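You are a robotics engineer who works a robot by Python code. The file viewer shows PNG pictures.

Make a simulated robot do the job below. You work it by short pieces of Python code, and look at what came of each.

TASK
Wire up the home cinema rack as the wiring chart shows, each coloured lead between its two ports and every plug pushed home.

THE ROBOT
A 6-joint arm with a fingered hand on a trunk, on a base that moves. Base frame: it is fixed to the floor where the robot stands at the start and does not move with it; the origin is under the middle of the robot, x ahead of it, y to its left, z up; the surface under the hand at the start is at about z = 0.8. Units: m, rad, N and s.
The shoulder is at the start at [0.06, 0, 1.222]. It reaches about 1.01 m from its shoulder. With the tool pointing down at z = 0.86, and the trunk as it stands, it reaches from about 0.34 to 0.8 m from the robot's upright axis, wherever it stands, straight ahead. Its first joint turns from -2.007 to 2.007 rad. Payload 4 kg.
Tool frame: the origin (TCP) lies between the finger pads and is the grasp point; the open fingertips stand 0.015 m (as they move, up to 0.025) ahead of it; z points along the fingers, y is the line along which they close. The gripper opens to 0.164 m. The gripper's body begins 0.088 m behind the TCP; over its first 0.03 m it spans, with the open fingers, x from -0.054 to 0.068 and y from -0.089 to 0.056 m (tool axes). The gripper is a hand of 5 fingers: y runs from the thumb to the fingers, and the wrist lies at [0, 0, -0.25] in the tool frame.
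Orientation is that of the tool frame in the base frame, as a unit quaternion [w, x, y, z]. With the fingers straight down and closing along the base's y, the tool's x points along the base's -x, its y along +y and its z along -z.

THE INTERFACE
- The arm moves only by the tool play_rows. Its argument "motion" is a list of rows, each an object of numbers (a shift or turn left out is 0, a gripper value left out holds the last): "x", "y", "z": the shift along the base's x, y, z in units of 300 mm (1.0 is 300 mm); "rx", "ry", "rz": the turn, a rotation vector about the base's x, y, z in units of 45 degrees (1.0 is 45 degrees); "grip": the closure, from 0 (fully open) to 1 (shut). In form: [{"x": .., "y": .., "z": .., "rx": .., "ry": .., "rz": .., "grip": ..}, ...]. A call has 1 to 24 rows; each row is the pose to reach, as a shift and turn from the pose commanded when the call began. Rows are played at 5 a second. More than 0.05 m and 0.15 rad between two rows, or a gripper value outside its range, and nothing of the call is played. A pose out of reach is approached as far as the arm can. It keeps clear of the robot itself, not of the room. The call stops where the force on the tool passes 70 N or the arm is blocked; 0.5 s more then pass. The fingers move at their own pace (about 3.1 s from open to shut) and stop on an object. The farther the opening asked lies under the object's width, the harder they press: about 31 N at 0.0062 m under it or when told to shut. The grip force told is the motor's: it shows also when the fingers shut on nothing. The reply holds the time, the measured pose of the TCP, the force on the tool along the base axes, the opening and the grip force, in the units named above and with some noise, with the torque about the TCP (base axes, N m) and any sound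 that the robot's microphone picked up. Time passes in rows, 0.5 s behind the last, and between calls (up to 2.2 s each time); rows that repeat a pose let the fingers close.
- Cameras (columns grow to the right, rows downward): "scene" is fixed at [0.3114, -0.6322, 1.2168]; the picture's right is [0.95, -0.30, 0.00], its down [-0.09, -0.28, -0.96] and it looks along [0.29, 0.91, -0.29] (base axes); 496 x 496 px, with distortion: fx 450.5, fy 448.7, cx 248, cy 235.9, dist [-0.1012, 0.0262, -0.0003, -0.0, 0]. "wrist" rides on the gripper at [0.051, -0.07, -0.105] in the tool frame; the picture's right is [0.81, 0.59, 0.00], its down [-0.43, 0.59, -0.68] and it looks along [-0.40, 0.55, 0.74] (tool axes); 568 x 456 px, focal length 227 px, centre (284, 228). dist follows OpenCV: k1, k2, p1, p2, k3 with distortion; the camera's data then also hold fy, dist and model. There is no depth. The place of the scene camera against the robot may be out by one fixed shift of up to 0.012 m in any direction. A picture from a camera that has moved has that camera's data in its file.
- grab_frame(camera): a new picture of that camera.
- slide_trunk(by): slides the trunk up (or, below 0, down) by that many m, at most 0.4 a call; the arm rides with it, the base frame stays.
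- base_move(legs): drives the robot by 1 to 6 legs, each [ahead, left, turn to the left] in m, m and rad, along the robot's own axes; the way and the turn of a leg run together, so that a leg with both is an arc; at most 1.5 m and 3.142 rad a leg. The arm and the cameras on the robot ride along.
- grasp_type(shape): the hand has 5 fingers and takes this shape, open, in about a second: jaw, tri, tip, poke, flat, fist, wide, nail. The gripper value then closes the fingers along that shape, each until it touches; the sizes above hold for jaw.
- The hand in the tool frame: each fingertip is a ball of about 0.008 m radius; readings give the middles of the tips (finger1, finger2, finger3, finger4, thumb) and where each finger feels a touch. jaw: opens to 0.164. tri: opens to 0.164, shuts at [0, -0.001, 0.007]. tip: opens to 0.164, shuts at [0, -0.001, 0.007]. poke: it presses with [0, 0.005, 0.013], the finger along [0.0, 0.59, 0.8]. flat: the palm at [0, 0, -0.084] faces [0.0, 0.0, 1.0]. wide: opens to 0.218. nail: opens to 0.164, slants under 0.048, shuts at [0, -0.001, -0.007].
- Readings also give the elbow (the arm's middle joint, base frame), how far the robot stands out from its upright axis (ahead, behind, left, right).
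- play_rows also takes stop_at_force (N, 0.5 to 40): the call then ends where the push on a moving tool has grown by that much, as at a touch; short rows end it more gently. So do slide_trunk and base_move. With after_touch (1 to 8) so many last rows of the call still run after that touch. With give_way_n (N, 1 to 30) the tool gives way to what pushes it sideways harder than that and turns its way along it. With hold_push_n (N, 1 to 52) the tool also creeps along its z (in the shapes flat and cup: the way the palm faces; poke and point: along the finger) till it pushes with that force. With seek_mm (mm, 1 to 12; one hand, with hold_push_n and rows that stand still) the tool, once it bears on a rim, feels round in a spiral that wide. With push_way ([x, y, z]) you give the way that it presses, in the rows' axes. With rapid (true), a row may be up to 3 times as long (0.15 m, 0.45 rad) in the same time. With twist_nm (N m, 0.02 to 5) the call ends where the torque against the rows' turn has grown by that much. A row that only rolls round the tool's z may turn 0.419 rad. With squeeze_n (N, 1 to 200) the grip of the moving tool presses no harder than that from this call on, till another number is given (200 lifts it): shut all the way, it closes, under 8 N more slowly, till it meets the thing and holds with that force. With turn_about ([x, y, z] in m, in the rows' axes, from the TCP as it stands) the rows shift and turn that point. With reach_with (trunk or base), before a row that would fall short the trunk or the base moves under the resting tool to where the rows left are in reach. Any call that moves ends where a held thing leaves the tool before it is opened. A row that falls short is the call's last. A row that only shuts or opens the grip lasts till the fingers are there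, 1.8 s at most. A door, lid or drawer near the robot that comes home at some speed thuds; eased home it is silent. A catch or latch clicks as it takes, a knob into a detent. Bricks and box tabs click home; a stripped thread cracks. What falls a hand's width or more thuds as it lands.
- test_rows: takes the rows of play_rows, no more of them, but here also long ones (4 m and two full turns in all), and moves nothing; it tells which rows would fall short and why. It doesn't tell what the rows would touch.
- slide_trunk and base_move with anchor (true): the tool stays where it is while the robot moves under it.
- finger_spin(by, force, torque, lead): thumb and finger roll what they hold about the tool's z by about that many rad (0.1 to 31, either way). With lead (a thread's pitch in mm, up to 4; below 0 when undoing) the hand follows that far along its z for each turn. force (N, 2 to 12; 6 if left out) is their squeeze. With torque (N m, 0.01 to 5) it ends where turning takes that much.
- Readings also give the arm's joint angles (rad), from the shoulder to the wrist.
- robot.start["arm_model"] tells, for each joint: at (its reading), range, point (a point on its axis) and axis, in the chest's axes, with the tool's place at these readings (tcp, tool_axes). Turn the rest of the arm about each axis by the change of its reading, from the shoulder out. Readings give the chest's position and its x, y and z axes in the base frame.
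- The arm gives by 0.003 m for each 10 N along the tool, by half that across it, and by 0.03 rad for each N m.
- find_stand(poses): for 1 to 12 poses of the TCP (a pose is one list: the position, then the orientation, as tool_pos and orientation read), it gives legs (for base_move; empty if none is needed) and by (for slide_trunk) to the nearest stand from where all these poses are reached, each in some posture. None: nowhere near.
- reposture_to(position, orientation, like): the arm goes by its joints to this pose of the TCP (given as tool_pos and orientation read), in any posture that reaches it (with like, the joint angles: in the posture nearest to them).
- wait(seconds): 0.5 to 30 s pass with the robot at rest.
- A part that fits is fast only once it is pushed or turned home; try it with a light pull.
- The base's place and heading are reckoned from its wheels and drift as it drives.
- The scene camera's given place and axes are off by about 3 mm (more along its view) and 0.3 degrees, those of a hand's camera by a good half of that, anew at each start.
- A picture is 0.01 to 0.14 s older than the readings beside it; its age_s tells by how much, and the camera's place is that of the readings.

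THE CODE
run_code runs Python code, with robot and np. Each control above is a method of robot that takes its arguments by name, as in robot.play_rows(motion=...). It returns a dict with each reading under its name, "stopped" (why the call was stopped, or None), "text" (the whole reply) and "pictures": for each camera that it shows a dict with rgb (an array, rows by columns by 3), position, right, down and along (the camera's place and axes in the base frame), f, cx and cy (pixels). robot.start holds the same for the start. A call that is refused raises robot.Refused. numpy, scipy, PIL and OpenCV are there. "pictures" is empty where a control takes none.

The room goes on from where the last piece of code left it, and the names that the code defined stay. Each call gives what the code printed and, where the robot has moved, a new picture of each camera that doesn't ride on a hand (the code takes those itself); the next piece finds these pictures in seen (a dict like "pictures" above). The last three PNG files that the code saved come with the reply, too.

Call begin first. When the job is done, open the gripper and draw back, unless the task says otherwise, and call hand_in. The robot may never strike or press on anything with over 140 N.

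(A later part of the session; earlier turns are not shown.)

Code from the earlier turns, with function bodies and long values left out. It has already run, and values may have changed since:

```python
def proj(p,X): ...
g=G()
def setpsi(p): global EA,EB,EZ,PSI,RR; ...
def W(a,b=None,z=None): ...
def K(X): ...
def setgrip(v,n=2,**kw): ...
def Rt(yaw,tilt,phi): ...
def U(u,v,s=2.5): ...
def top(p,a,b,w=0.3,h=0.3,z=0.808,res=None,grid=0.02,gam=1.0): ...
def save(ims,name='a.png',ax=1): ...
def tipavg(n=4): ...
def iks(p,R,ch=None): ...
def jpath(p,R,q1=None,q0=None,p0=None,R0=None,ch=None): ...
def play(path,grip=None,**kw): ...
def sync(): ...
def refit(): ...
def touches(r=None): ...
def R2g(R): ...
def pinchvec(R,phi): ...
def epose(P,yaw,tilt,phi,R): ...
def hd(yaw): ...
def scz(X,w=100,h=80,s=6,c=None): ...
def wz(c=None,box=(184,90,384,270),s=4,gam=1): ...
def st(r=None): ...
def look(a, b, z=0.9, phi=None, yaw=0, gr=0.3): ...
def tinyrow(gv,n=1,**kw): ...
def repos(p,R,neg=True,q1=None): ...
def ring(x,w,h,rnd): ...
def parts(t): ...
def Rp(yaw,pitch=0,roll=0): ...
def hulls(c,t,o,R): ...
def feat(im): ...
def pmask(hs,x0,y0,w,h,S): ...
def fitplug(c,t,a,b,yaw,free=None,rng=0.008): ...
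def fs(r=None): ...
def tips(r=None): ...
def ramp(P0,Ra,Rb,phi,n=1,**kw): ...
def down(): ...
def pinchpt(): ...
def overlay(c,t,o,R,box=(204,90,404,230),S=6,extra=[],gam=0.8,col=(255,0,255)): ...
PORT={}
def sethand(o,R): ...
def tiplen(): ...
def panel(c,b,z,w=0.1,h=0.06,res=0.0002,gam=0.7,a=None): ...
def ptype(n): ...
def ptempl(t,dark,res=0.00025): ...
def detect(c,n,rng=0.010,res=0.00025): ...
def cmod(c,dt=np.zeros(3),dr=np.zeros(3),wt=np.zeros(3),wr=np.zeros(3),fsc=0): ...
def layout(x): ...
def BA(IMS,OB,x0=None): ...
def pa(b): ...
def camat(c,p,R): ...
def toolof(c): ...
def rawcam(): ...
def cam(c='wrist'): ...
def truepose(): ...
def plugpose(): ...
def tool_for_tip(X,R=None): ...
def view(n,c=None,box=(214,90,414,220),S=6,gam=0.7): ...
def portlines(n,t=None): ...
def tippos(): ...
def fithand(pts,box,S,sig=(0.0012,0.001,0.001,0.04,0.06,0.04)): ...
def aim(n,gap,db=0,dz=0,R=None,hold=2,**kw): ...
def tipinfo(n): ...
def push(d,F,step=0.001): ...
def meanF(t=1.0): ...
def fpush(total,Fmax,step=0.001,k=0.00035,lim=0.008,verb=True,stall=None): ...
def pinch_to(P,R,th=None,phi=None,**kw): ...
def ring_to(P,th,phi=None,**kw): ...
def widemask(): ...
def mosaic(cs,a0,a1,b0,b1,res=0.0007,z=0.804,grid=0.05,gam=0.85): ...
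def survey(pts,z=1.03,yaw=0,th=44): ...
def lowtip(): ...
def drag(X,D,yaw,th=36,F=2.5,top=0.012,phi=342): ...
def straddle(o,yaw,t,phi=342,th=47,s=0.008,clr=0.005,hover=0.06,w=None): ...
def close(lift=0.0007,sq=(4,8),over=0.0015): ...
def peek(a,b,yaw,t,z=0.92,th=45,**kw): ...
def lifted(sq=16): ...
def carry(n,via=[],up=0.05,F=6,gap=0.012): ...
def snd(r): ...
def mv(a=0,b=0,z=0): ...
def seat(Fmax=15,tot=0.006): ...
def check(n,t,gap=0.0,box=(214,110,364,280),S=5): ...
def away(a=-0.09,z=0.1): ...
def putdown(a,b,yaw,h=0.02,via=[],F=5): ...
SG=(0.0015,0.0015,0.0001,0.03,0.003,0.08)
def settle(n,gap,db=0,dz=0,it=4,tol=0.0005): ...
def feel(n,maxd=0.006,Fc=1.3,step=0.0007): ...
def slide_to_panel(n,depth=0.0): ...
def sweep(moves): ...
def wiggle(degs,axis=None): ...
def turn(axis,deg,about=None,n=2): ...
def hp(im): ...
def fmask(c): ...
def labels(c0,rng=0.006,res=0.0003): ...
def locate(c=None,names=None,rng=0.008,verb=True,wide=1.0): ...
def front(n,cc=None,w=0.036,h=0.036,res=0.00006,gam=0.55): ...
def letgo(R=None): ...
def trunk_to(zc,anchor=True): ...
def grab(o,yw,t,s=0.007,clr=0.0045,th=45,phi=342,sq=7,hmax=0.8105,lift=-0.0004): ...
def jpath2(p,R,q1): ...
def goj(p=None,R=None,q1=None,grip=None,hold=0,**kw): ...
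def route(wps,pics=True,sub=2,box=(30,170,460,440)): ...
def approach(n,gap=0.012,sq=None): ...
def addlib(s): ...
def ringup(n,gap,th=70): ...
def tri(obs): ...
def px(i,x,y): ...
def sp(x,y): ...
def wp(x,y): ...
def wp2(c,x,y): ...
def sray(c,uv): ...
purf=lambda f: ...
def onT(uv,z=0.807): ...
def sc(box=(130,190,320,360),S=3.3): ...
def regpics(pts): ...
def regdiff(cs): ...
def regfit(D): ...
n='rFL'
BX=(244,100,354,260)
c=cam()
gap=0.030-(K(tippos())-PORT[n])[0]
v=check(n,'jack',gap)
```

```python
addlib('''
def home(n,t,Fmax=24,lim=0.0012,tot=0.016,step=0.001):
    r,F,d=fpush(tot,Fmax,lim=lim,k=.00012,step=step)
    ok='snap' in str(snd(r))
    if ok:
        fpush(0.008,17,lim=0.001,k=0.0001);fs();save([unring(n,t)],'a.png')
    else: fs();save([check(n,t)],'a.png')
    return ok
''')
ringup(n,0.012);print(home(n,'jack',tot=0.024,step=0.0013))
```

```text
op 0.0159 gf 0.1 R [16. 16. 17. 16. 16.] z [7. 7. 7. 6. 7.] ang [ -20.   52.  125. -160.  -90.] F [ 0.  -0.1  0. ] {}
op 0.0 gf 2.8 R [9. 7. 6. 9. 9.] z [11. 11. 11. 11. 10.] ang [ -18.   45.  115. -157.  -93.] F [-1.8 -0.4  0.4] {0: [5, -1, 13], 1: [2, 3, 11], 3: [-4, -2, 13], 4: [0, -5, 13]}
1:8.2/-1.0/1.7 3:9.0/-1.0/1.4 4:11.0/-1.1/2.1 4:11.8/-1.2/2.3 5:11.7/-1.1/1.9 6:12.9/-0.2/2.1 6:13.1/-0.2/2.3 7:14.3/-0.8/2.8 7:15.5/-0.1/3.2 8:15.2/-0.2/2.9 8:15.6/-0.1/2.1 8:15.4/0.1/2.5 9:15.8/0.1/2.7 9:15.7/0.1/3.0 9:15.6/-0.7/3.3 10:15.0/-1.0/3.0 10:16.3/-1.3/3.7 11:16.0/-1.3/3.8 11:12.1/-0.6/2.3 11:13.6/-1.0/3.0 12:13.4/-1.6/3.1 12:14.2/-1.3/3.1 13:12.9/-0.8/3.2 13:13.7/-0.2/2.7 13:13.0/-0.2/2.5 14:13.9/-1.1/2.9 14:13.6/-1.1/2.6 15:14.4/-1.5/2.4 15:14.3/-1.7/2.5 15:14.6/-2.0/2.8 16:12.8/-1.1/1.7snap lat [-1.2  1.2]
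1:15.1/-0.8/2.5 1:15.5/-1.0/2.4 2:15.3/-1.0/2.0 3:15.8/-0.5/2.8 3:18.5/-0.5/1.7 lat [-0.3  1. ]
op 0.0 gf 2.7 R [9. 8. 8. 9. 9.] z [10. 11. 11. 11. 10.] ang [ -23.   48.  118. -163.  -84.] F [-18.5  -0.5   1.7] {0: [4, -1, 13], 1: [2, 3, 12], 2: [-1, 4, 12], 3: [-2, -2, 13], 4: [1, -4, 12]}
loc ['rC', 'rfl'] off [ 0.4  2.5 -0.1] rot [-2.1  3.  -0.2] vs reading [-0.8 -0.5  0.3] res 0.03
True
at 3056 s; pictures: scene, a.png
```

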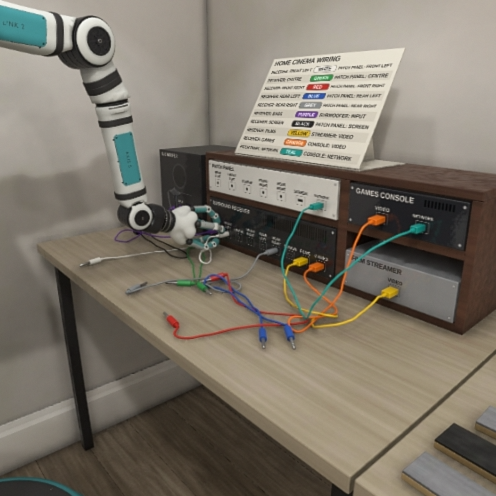

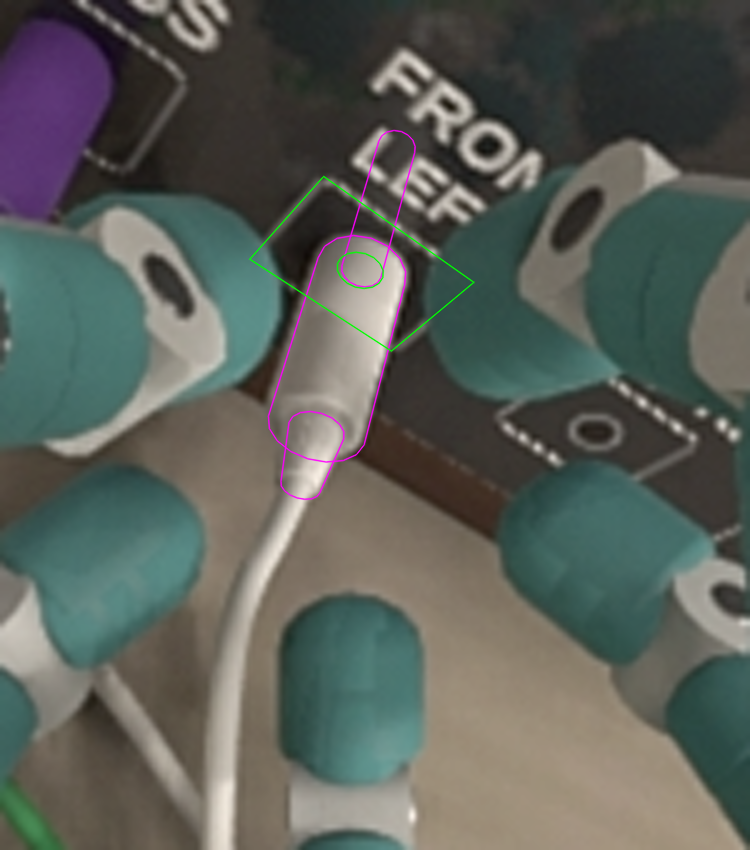

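```python
away(a=-0.12,z=0.16)
goj(W(0.58,0.0,1.06),Rt(-30,45,342));goj(W(0.54,-0.2,1.02),Rt(-100,45,342));st()
o,yw=peek(0.575,-0.211,-124,'jack',z=0.94);save([g.vis,wz(g.c,(120,100,420,400),3)],'a.png');st()
```

```text
t 3065.5 abz [0.6358 0.2749 1.041 ] F [-0.2 -0.6  0.3] open 0.0408 gf 0.0 q [-0.27  0.7   2.21  0.35 -0.57  1.78]
t 3070.4 abz [ 0.5415 -0.1989  1.0199] F [-1.3 -0.3 -0.8] open 0.0409 gf 0.1 q [ 0.38  0.93  1.74  1.85 -0.8   1.2 ]
fit jack rear [ 0.5848 -0.1968  0.8075] yaw -121.3 q 0.92 {}
t 3072.6 abz [ 0.5709 -0.2186  0.9411] F [ 0.  -0.2 -0.1] open 0.1147 gf 0.0 q [ 0.38  1.31  1.16  2.24 -1.08  1.12]
at 3073 s; pictures: scene, a.png
```

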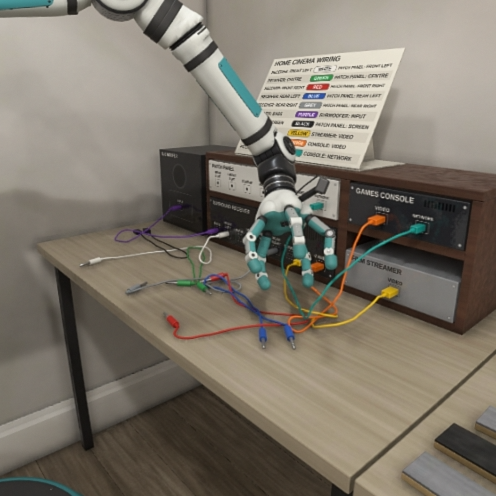

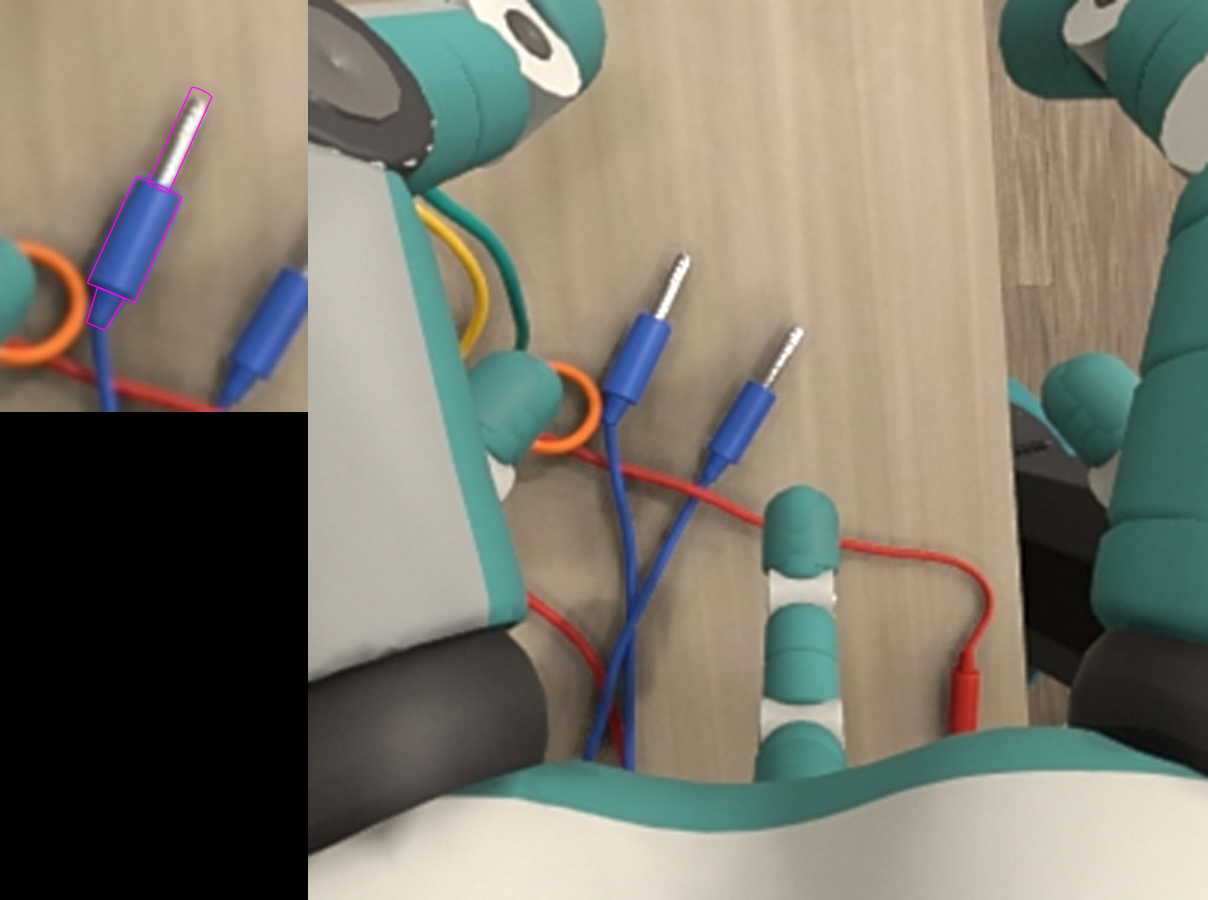

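```python
ok=grab(o,yw,'jack',s=0.018,sq=8);print(ok);save([g.v0,g.v1,scz(W(0.6,-0.2,0.83),120,100,5)],'a.png');st()
```

```text
STOP: stopped in row 13: the force on the tool changed by as much as was asked; the commanded pose now lies on the row's line, as far along as the tool got
pinch height 0.8091
op 0.0502 gf 0.0 R [34. 34. 34. 32. 33.] z [5. 6. 6. 6. 7.] ang [ -20.   53.  126. -162.  -89.] F [0.9 0.3 0.5] {}
op 0.0259 gf 0.0 R [21. 21. 22. 21. 21.] z [7. 7. 7. 7. 7.] ang [ -21.   51.  124. -157.  -90.] F [ 0.4 -0.8  1.9] {2: [-15, 12, 8], 3: [-19, -1, 8]}
op 0.0216 gf 2.3 R [17. 16. 18. 17. 17.] z [5. 6. 6. 7. 6.] ang [ -17.   54.  120. -152.  -91.] F [ 0.2 -0.4 -0.5] {2: [-13, 12, 8], 3: [-16, -1, 8]}
op 0.0202 gf 3.9 R [13. 13. 17. 16. 14.] z [4. 4. 6. 5. 5.] ang [ -21.   49.  117. -151.  -88.] F [-0.   0.5 -0.1] {2: [-9, 11, 7], 3: [-13, -3, 7]}
STOP: stopped in row 4: the held thing left the tool; the commanded pose is now the measured one
op 0.0162 gf 8.3 R [11. 10. 16. 14. 12.] z [3. 3. 6. 5. 3.] ang [ -20.   56.  109. -145.  -92.] F [-0.1  0.2 -0.1] {2: [-5, 11, 6], 3: [-9, -5, 6]}
True
t 3088.8 abz [ 0.5708 -0.2182  0.8489] F [-0.1  0.2 -0.1] open 0.0162 gf 8.3 q [ 0.38  1.54  0.96  2.2  -1.04  1.14]
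  touch [None, None, [-0.0046, 0.0112, 0.0059], [-0.009, -0.0052, 0.006], None]
at 3089 s; pictures: scene, a.png
```

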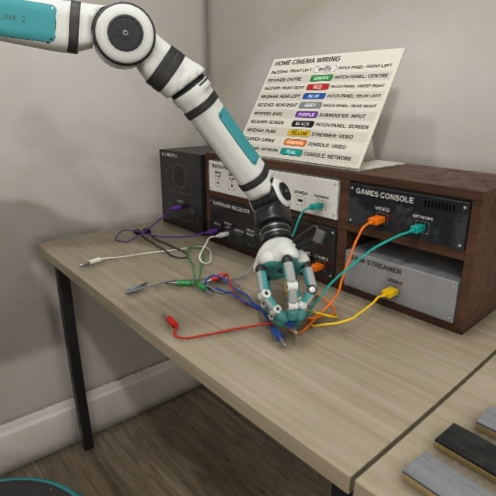

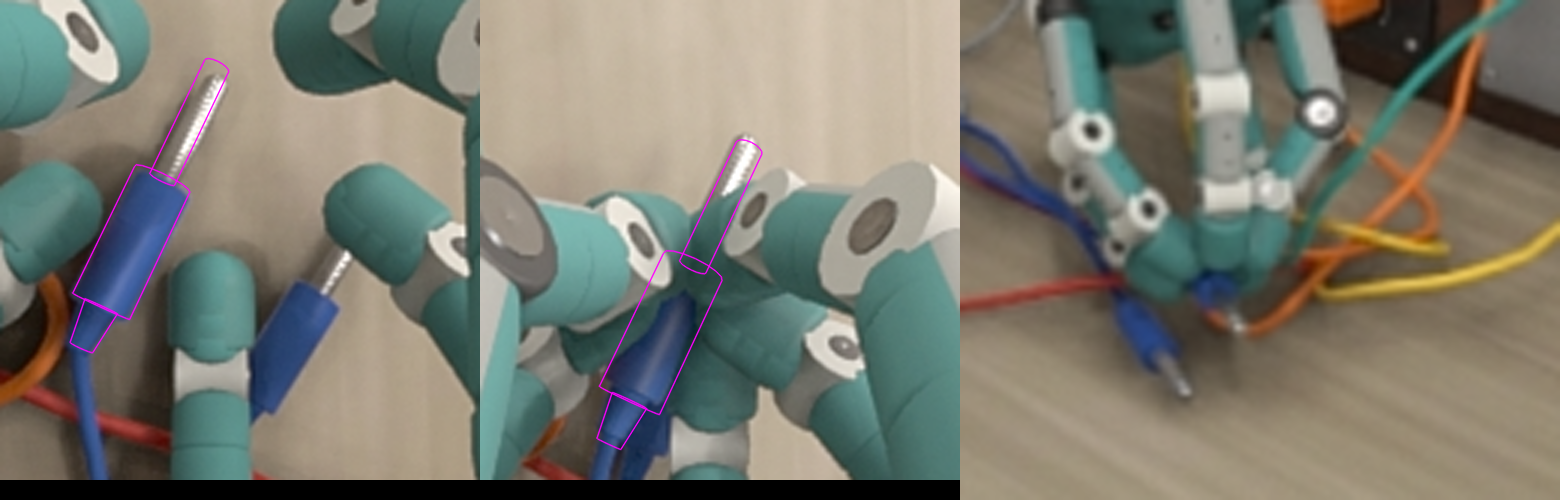

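```python
route([(0.57,-0.20,0.89,-120),(0.57,-0.13,0.94,-95),(0.58,-0.03,0.96,-55),(0.62,0.07,0.96,-20)]);st()
```

```text
(0.57, -0.2, 0.89) F [ 0.3 -0.3  0.2] op 0.0162 [2, 3] 
(0.57, -0.13, 0.94) F [-0.7 -0.3 -0.4] op 0.0162 [2, 3] 
(0.58, -0.03, 0.96) F [-0.5 -0.8 -0.2] op 0.0162 [2, 3] 
(0.62, 0.07, 0.96) F [ 0.1 -0.2 -0.5] op 0.0162 [2, 3] 
t 3104.8 abz [0.6201 0.0705 0.9594] F [ 0.1 -0.2 -0.5] open 0.0162 gf 8.5 q [ 0.1   0.93  2.14  0.25 -0.73  1.87]
  touch [None, None, [-0.0048, 0.0102, 0.0056], [-0.0085, -0.0047, 0.0063], None]
at 3105 s; pictures: scene, a.png
```

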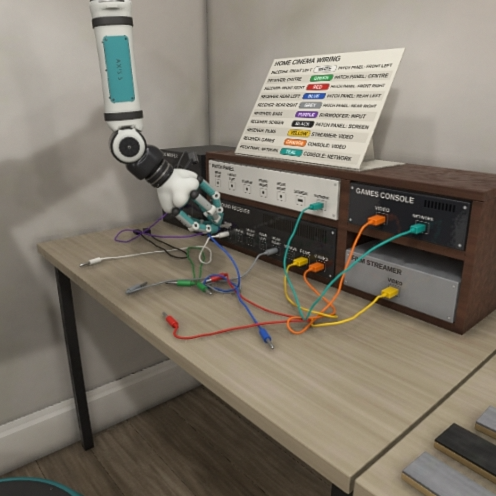

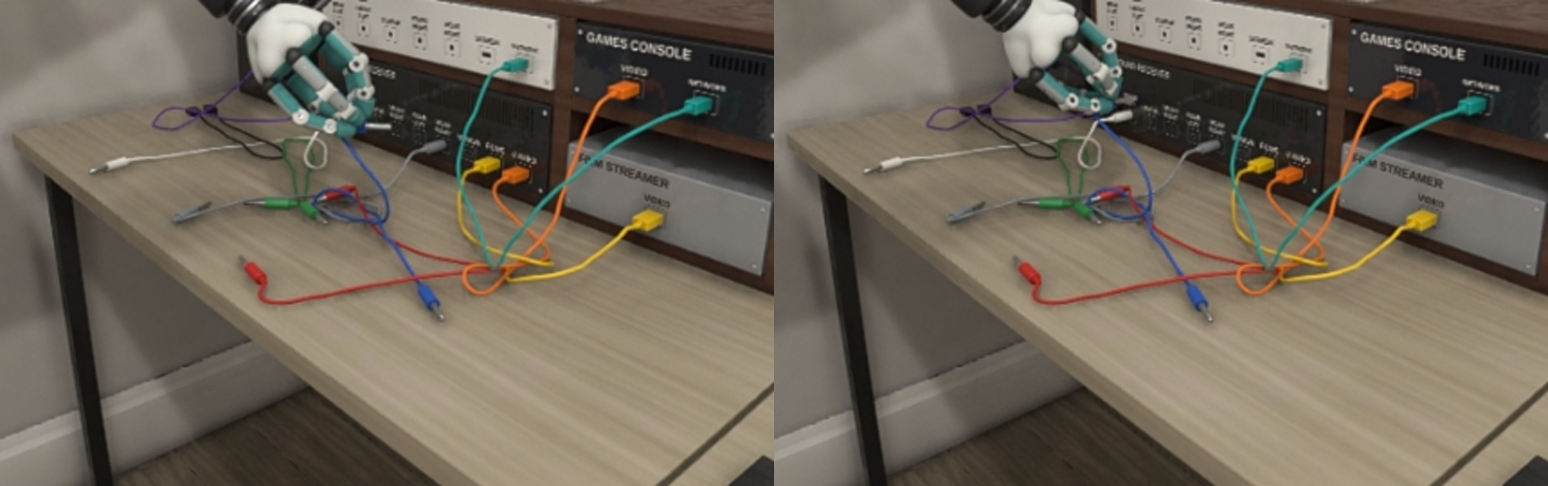

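```python
n='rRL';BX=(244,110,354,270);route([(0.68,0.125,0.94,0)],pics=False);approach(n,0.010,sq=10)
```

```text
(0.68, 0.125, 0.94) F [-1.1 -0.4 -0.1] op 0.0162 [2, 3] 
op 0.0147 gf 10.1 R [10.  7. 15. 14. 11.] z [4. 3. 6. 5. 4.] ang [ -26.   62.  106. -142.  -88.] F [-0.2  0.  -0.3] {2: [-5, 10, 6], 3: [-8, -5, 6]}
loc ['rFR', 'rRL', 'rSCREEN'] off [-0.8  1.9 -1.2] rot [ 0.6  1.3 -0.4] vs reading [ 1.6 -0.1 -0.3] res 0.09
loc ['rC', 'rFR', 'rRL'] off [-1.2  1.2 -2.2] rot [ 1.7  2.9 -0.9] vs reading [ 1.1  1.  -1.2] res 0.18
tip rel. port mm [-10.3  -0.8  -1. ] yaw -0.5 pitch -0.1
t 3115.4 abz [0.7683 0.1219 0.8579] F [ 0.1 -0.2 -0.1] open 0.0117 gf 10.2 q [ 0.09  1.32  1.52 -0.14 -0.48  1.95]
  touch [None, None, [-0.0053, 0.0108, 0.007], [-0.0084, -0.0049, 0.0069], None]
at 3116 s; pictures: scene, a.png
```

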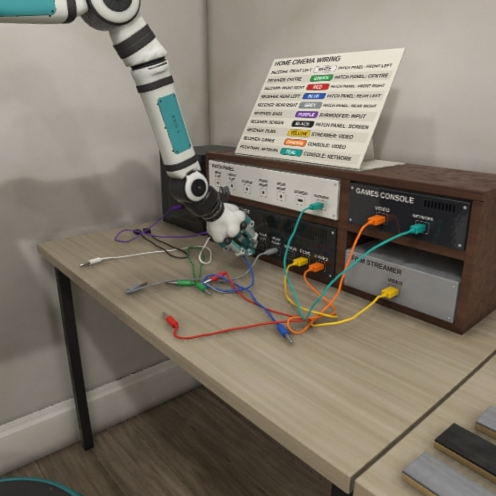

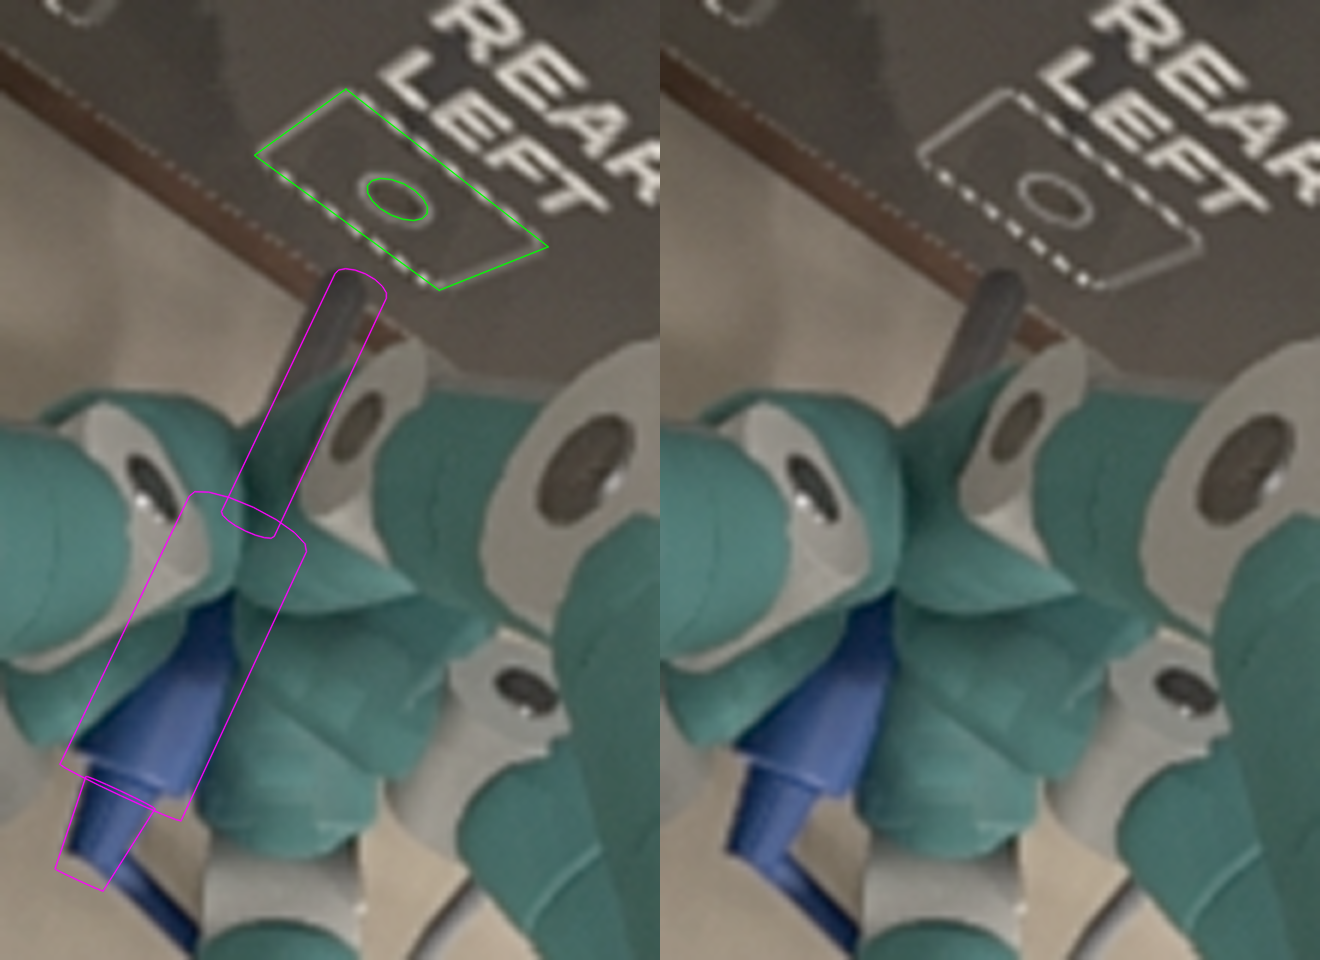

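```python
fs();cs_=cam('scene');X=tippos();u,v=proj(cs_,X).astype(int);box=(u-40,v-30,u+30,v+30);o_,R_=plugpose()
save([overlay(cs_,'jack',o_,R_,box,12,portlines(n),0.6),wz(cs_,box,12,0.6)],'a.png')
```

```text
op 0.0117 gf 10.2 R [10.  7. 15. 12. 11.] z [4. 3. 7. 7. 5.] ang [ -23.   58.  106. -148.  -89.] F [ 0.1 -0.2 -0.1] {2: [-5, 11, 7], 3: [-8, -5, 7]}
at 3118 s; pictures: a.png
```

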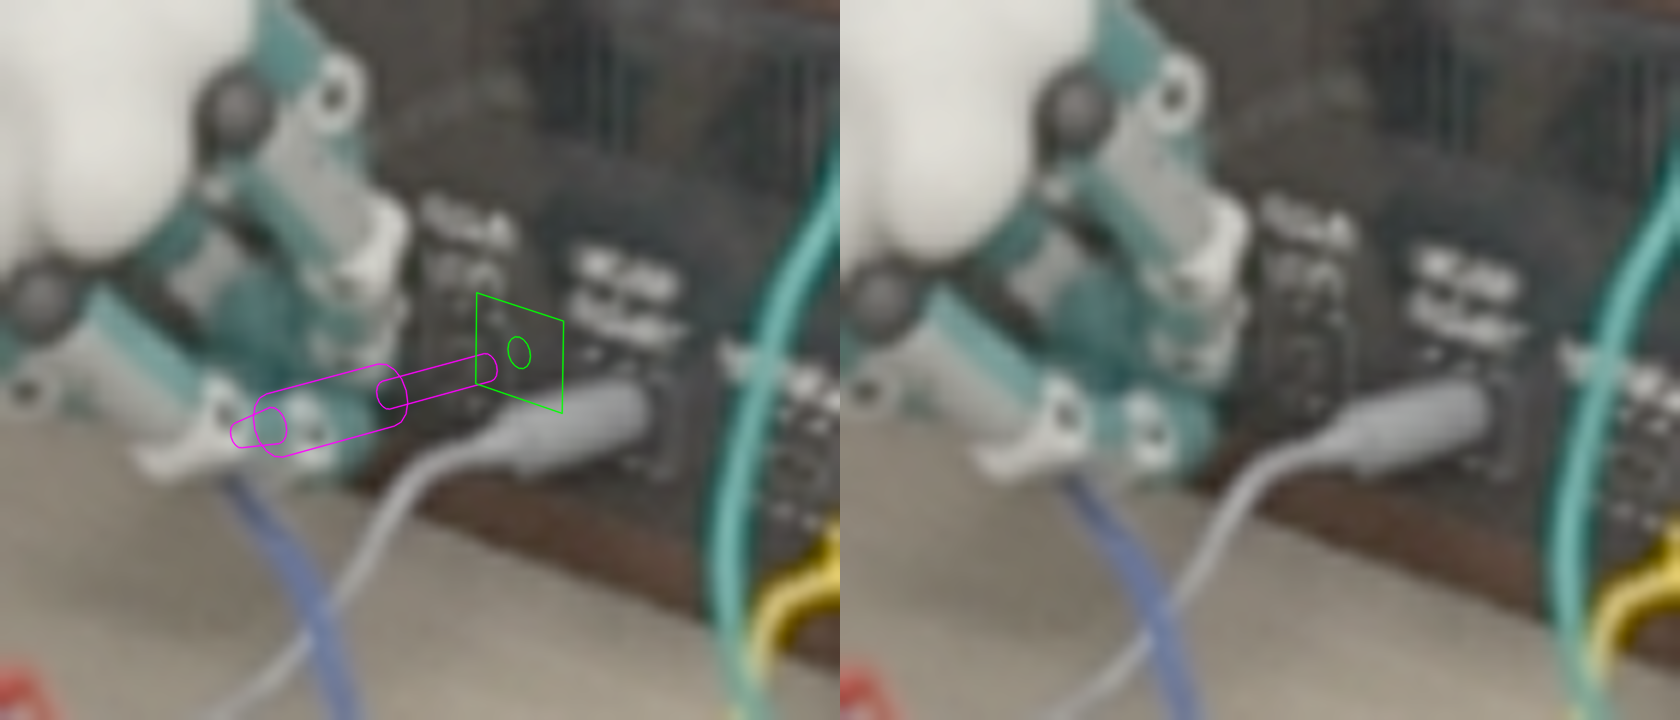

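```python
setgrip(1.0,1,squeeze_n=7);fs();c=cam()
fithand([((.059,0,0),341,293),((-.010,0,0),88,858)],BX[:2],6,sig=(0.0015,0.0015,0.002,0.03,0.03,0.08))
settle(n,0.005,it=2);feel(n,maxd=0.008);save([view(n,g.c,BX,6),front(n)],'a.png');fs()
```

```text
op 0.0087 gf 7.0 R [11.  6. 16. 13. 10.] z [5. 4. 8. 7. 7.] ang [ -22.   56.  107. -146.  -89.] F [-0.1  0.1 -0.2] {2: [-5, 11, 8], 3: [-9, -5, 8]}
shift mm [ 2.3  0.  -1.8] roll,down,left deg [-0.  1.  1.] res [ 0.1 -0.1 -0.1  0.2]
tip rel. port mm [-4.4  0.7 -0.6] yaw -0.4 pitch -0.0
-2.3:-0.2/0.1/-0.3 -1.6:0.1/-0.1/-0.2 -0.9:0.2/-0.3/-0.3 -0.2:-0.2/-0.1/-0.4 0.5:0.2/-0.1/-0.5 1.2:1.6/-0.1/-0.3
loc ['rC', 'rFR', 'rRL'] off [-1.5  1.1 -1.6] rot [2.3 2.5 2.9] vs reading [ 1.3  0.8 -1. ] res 0.08
tip rel. port mm [ 0.6 -0.   0. ] yaw -0.3 pitch 0.0
op 0.0077 gf 7.1 R [11.  5. 15. 13. 10.] z [6. 3. 8. 7. 7.] ang [ -18.   68.  103. -146.  -89.] F [-1.6 -0.1 -0.3] {2: [-5, 10, 8], 3: [-9, -4, 10]}
at 3133 s; pictures: scene, a.png
```

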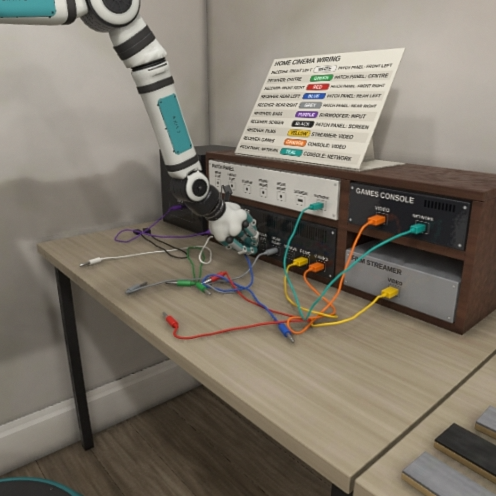

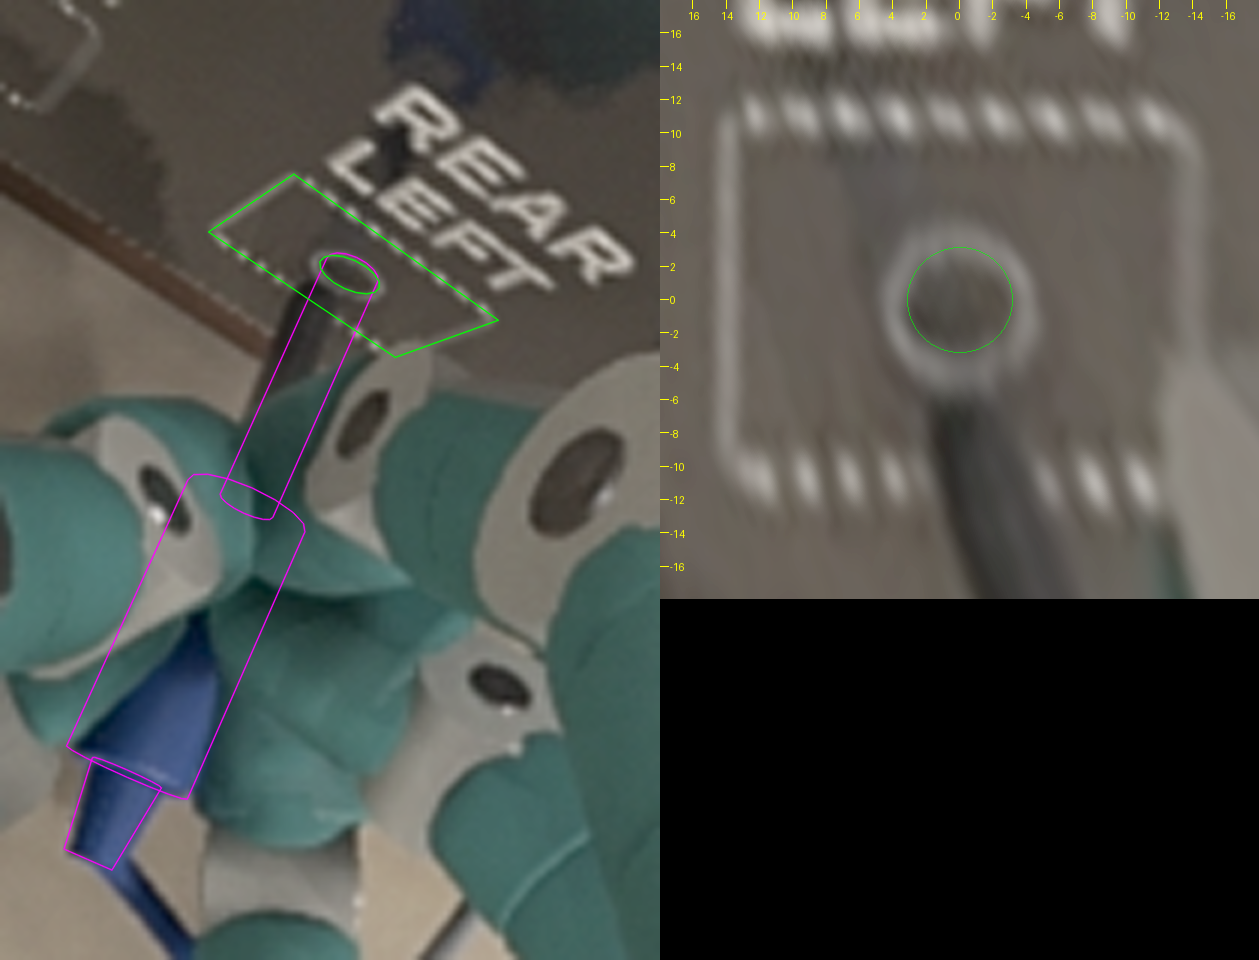

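```python
addlib('''
def tipfix(n,db,dz,frac=0.7,depth=0.0):
    """the tip touches the panel at db,dz (mm) from the port: correct the plug's pose in the hand"""
    p,R=truepose();T=tippos();dT=W(PORT[n]+[depth,db*1e-3,dz*1e-3])-T;o,Rq=plugpose();x=Rq[:,0];L=tiplen()-g.s
    w=np.cross(x,dT*frac)/L;Rn=rot(w)@Rq;on=T+dT-Rn[:,0]*tiplen()
    g.ho=R.T@(on-p);g.hR=R.T@Rn;print('tip moved',(K(dT)*1e3).round(1),'turn',np.degrees(K(w)).round(1))
''')
tipfix(n,-0.2,-6.0);play([(g.p-0.004*EA,g.R)]*2);aim(n,0.003,hold=3);feel(n,maxd=0.008,step=0.001);save([view(n,g.c,BX,6),front(n)],'a.png');fs()
```

```text
tip moved [-0.6 -0.2 -6. ] turn [ 0.   5.5 -0.2]
4.0:-0.2/-0.2/-0.4 5.0:0.0/-0.5/0.0 6.0:-0.1/-0.1/-0.1 7.0:-0.1/-0.1/0.1 8.0:0.2/0.1/-0.2 9.0:0.7/0.3/-0.0
loc ['rC', 'rFR', 'rc', 'rfr', 'rrl'] off [-1.7  2.1 -1.7] rot [2.4 1.8 2.5] vs reading [ 0.8  0.3 -0.3] res 0.04
tip rel. port mm [ 8.8  0.9 -0.1] yaw -0.5 pitch 0.0
op 0.0071 gf 7.1 R [11.  5. 15. 13. 10.] z [5. 3. 7. 7. 7.] ang [ -18.   68.  105. -146.  -89.] F [-0.7  0.3 -0. ] {2: [-5, 10, 8]}
at 3151 s; pictures: scene, a.png
```

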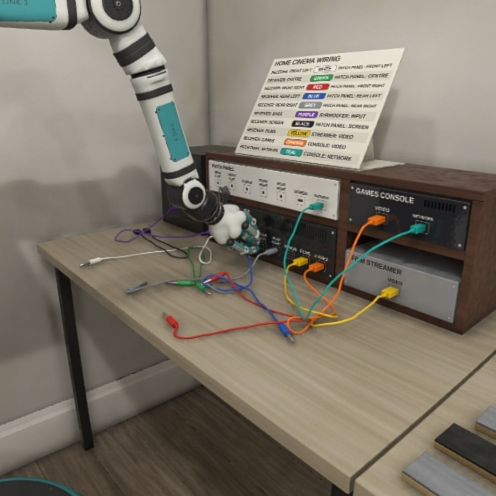

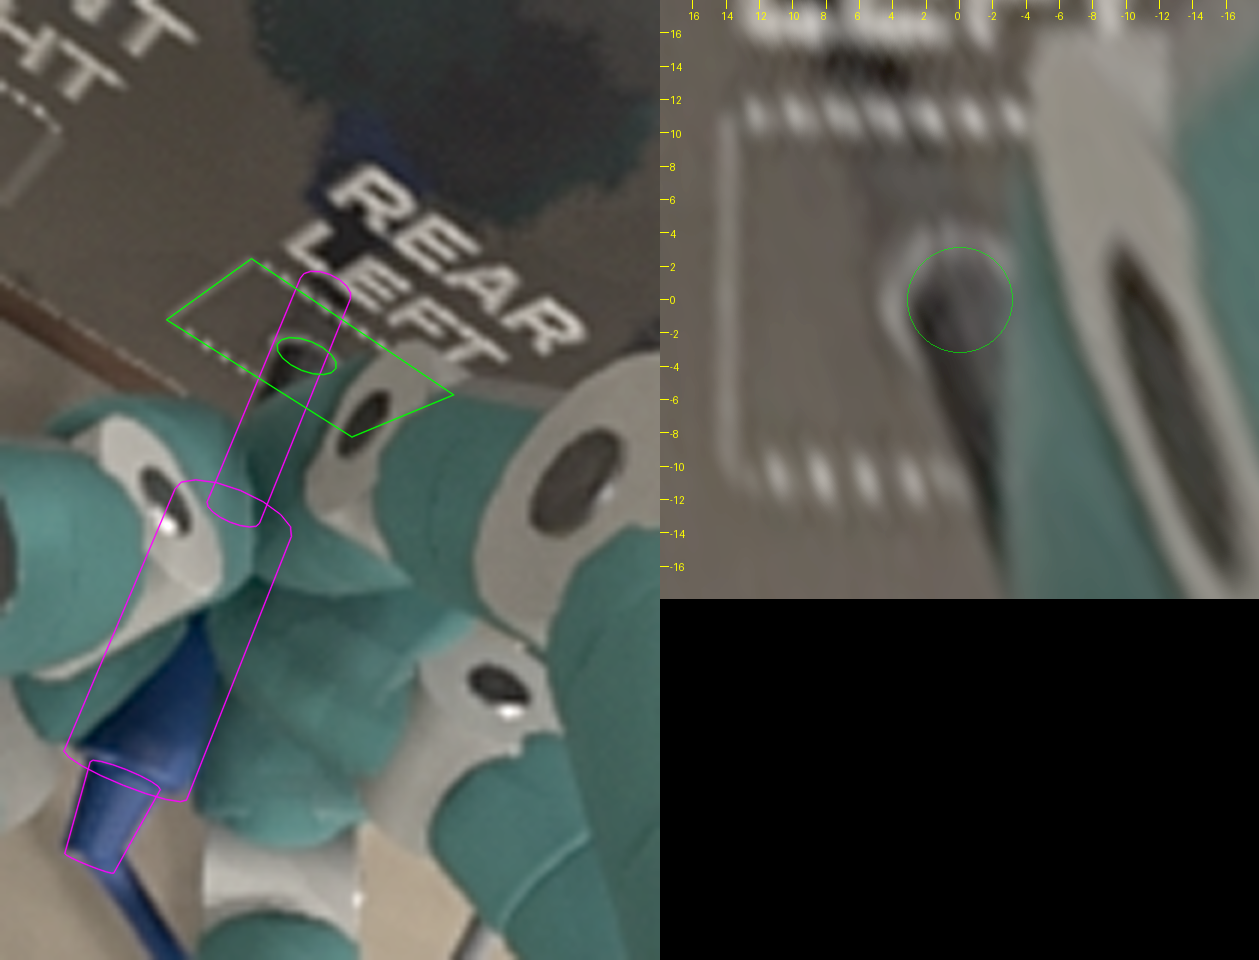

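```python
r,F,d=epush(0.009,5.0,step=0.0012);c=cam();locate(c);tipinfo(n);fs();gap=0.032-(K(tippos())-PORT[n])[0];print(gap)
mv(a=-0.001);letgo();v=check(n,'jack',gap);save([v,scz(W(PORT[n]),80,80,8)],'a.png')
```

```text
1:2.5/-0.1/0.5 2:3.1/0.2/0.5 4:3.8/-0.2/0.7 5:4.9/-0.3/0.8 6:6.5/0.3/1.7 lat [0.  0.8]
loc ['rC', 'rFR', 'rc', 'rfr', 'rrl'] off [-3.8  1.9 -2.5] rot [2.5 3.3 2.6] vs reading [ 0.5  0.  -2.1] res 0.19
tip rel. port mm [12.7  0.8 -0.2] yaw -0.5 pitch -0.0
op 0.007 gf 6.8 R [11.  5. 15. 13. 10.] z [5. 3. 8. 7. 7.] ang [ -18.   68.  108. -146.  -89.] F [-6.5  0.3  1.7] {2: [-5, 10, 8], 3: [-8, -4, 11]}
0.019276704788899174
op 0.0369 gf 0.0 R [26. 26. 27. 26. 25.] z [7. 8. 6. 6. 6.] ang [ -19.   53.  126. -164.  -90.] F [-0.1  0.1  0.2] {}
loc ['rC', 'rFR', 'rRL'] off [-1.   2.4 -2.3] rot [1.8 2.3 2.4] vs reading [1.6 0.4 0.2] res 0.10
at 3164 s; pictures: scene, a.png
```

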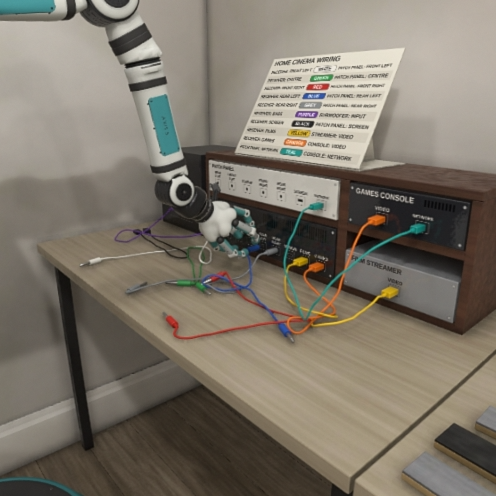

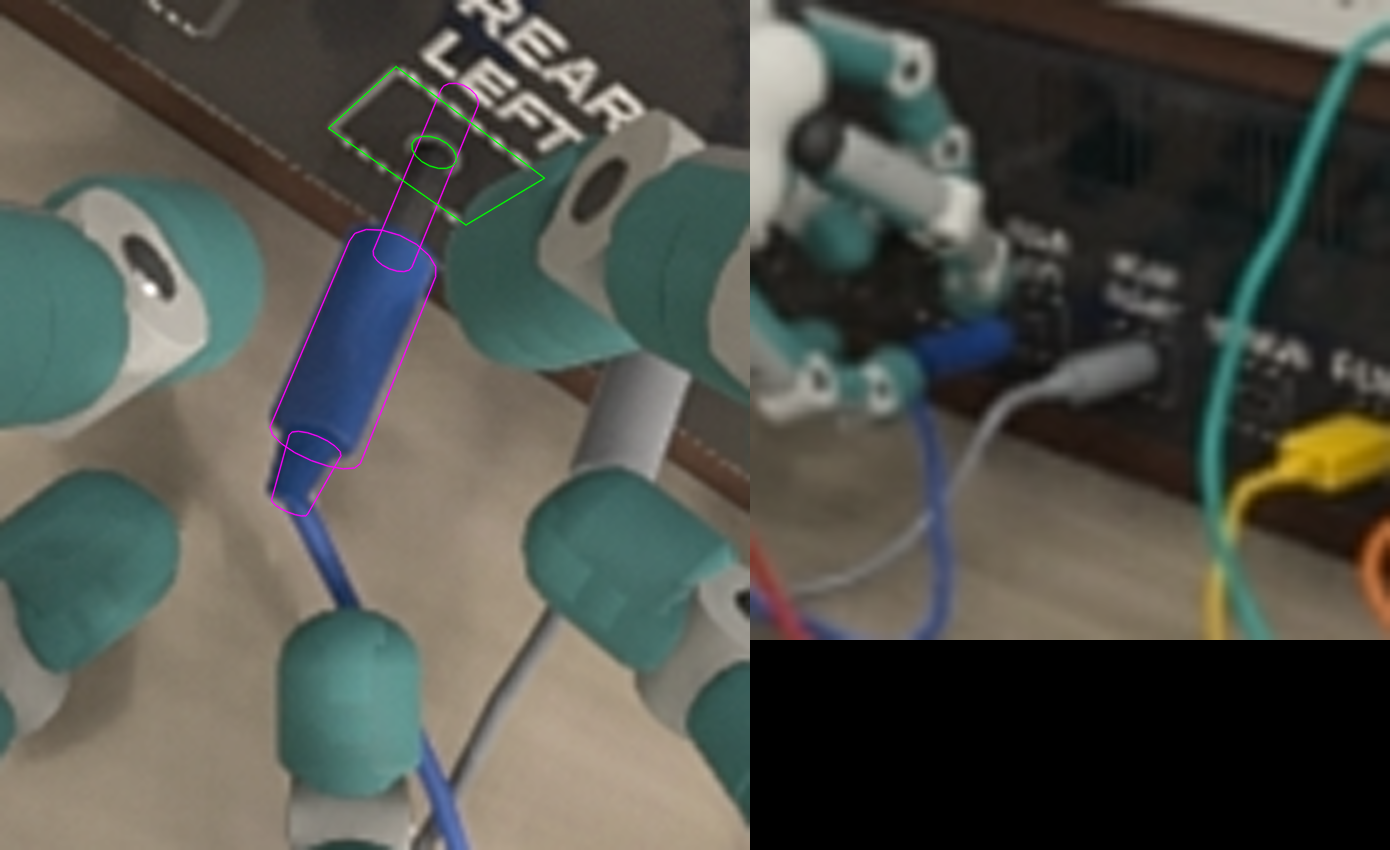

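```python
ringup(n,0.019);save([check(n,'jack',0.019),scz(W(PORT[n]),80,80,8)],'a.png')
```

```text
op 0.0198 gf 2.1 R [13. 14. 15. 14. 17.] z [5. 5. 5. 5. 5.] ang [ -19.   51.  128. -165.  -92.] F [-0.1  0.   0. ] {}
op 0.0001 gf 2.9 R [7. 8. 9. 9. 7.] z [11. 11. 11. 11.  8.] ang [ -12.   62.  124. -163.  -91.] F [-1.2  0.1  0.3] {2: [-3, 4, 12], 3: [-5, -1, 11]}
loc ['rC', 'rFR', 'rRL', 'rSCREEN'] off [-3.2  1.6 -1.2] rot [3.2 3.6 2.3] vs reading [ 1.1 -0.4 -0.1] res 0.06
at 3172 s; pictures: scene, a.png
```

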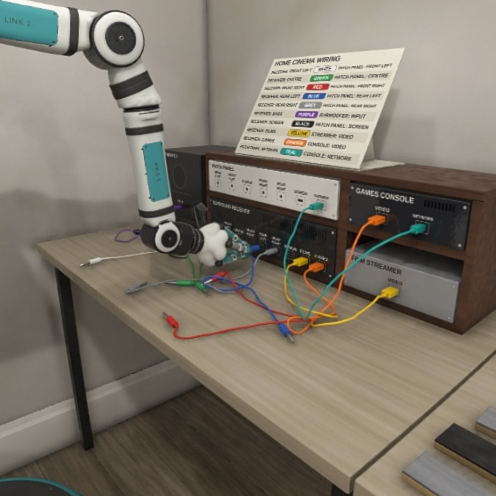

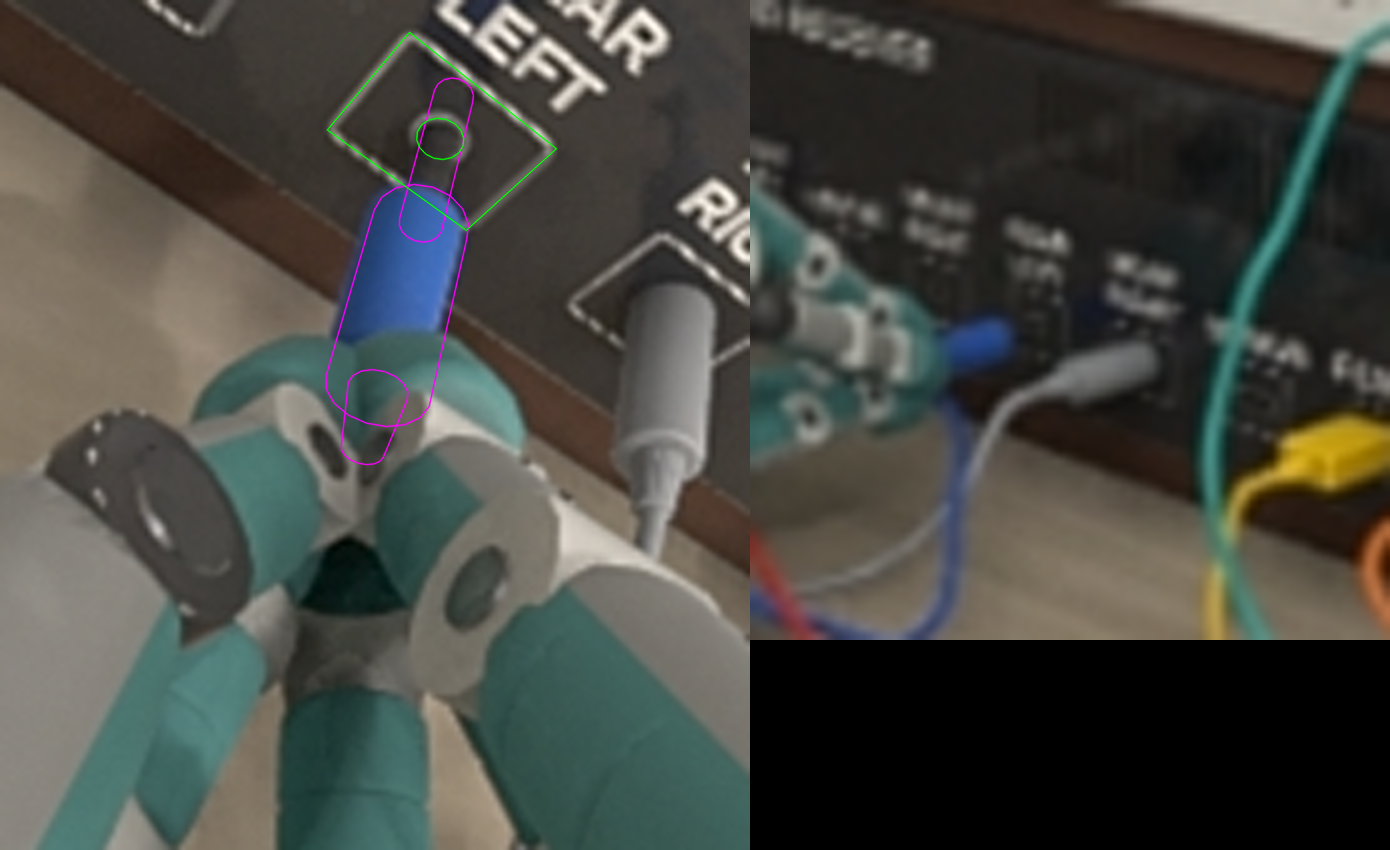

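```python
print(home(n,'jack',tot=0.03,step=0.0014,lim=0.002))
```

```text
OFF [-0.0117 -0.0033 -0.0009] [0.0017 0.008  0.0029] time: 3236.0
tool_pos: [0.651, 0.4208, 0.8505]
orientation: [-0.204, 0.82, 0.038, 0.533]
force: [-19.1, -9.6, 5.4]
mean force: [-19.3, -8.87, 6.12]
moment: [-0.05, 0.03, -0.04]
opening: 0.0001
grip_force: 2.4
shape: jaw
fingertips: [[0.0069, -0.0011, 0.0106], [0.0023, 0.008, 0.0107], [-0.0051, 0.007
1:5.8/-0.0/1.2 3:8.7/0.1/1.1 4:11.3/0.1/1.0 6:12.1/0.3/1.6 7:13.8/-0.1/2.0 7:13.7/0.0/2.4 8:15.2/0.1/2.6 8:9.6/-0.3/2.7 9:9.5/0.3/2.8 9:10.5/-0.2/3.1 10:10.4/-0.5/3.1 10:11.5/-0.5/2.4 10:11.2/-0.5/2.4 11:13.9/-0.4/3.5 11:13.7/-0.3/3.5 12:13.6/-0.5/3.6 12:14.6/-0.2/4.2 12:14.3/-0.1/3.2 13:15.6/0.3/4.2 13:15.5/0.2/4.1 14:16.4/-0.4/3.4 14:16.2/-0.1/3.4 15:18.1/0.3/4.2 15:17.8/0.3/4.6 15:17.6/0.1/4.4 16:19.1/-0.1/3.5 16:18.6/-0.1/3.6 17:19.4/-0.4/3.5 17:19.7/-0.4/4.7 18:18.9/-0.8/5.1 18:13.8/-0.1/3.6 18:14.3/-0.3/4.2 19:14.0/-0.3/4.0 19:14.2/-0.2/4.4 20:15.5/0.3/4.8 20:15.5/-0.9/4.8 20:16.9/-0.9/5.3 21:16.4/-0.2/4.9 21:16.6/-0.5/5.2 22:18.0/0.2/5.3 22:18.0/0.2/5.4 23:17.5/0.3/5.4 23:19.0/-0.2/5.8 23:18.8/-0.2/5.5 24:19.4/-0.3/5.4 24:19.3/-0.5/5.9 25:20.7/0.2/5.9 25:20.4/0.2/6.0 25:21.2/-0.3/6.1 26:20.8/-0.4/5.8 26:20.2/-0.5/5.9 27:19.6/-0.8/4.7snap lat [-1.  2.]
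1:20.6/0.1/4.6 lat [0. 0.]
op 0.0001 gf 3.0 R [ 7.  8. 10.  9.  6.] z [11. 11. 10. 11.  8.] ang [  -9.   74.  128. -167.  -89.] F [-20.6   0.1   4.6] {0: [4, -1, 11], 1: [2, 4, 11], 2: [-3, 4, 13], 3: [-5, 0, 12], 4: [0, -3, 11]}
no ports seen
True
at 3246 s; pictures: scene, a.png
```

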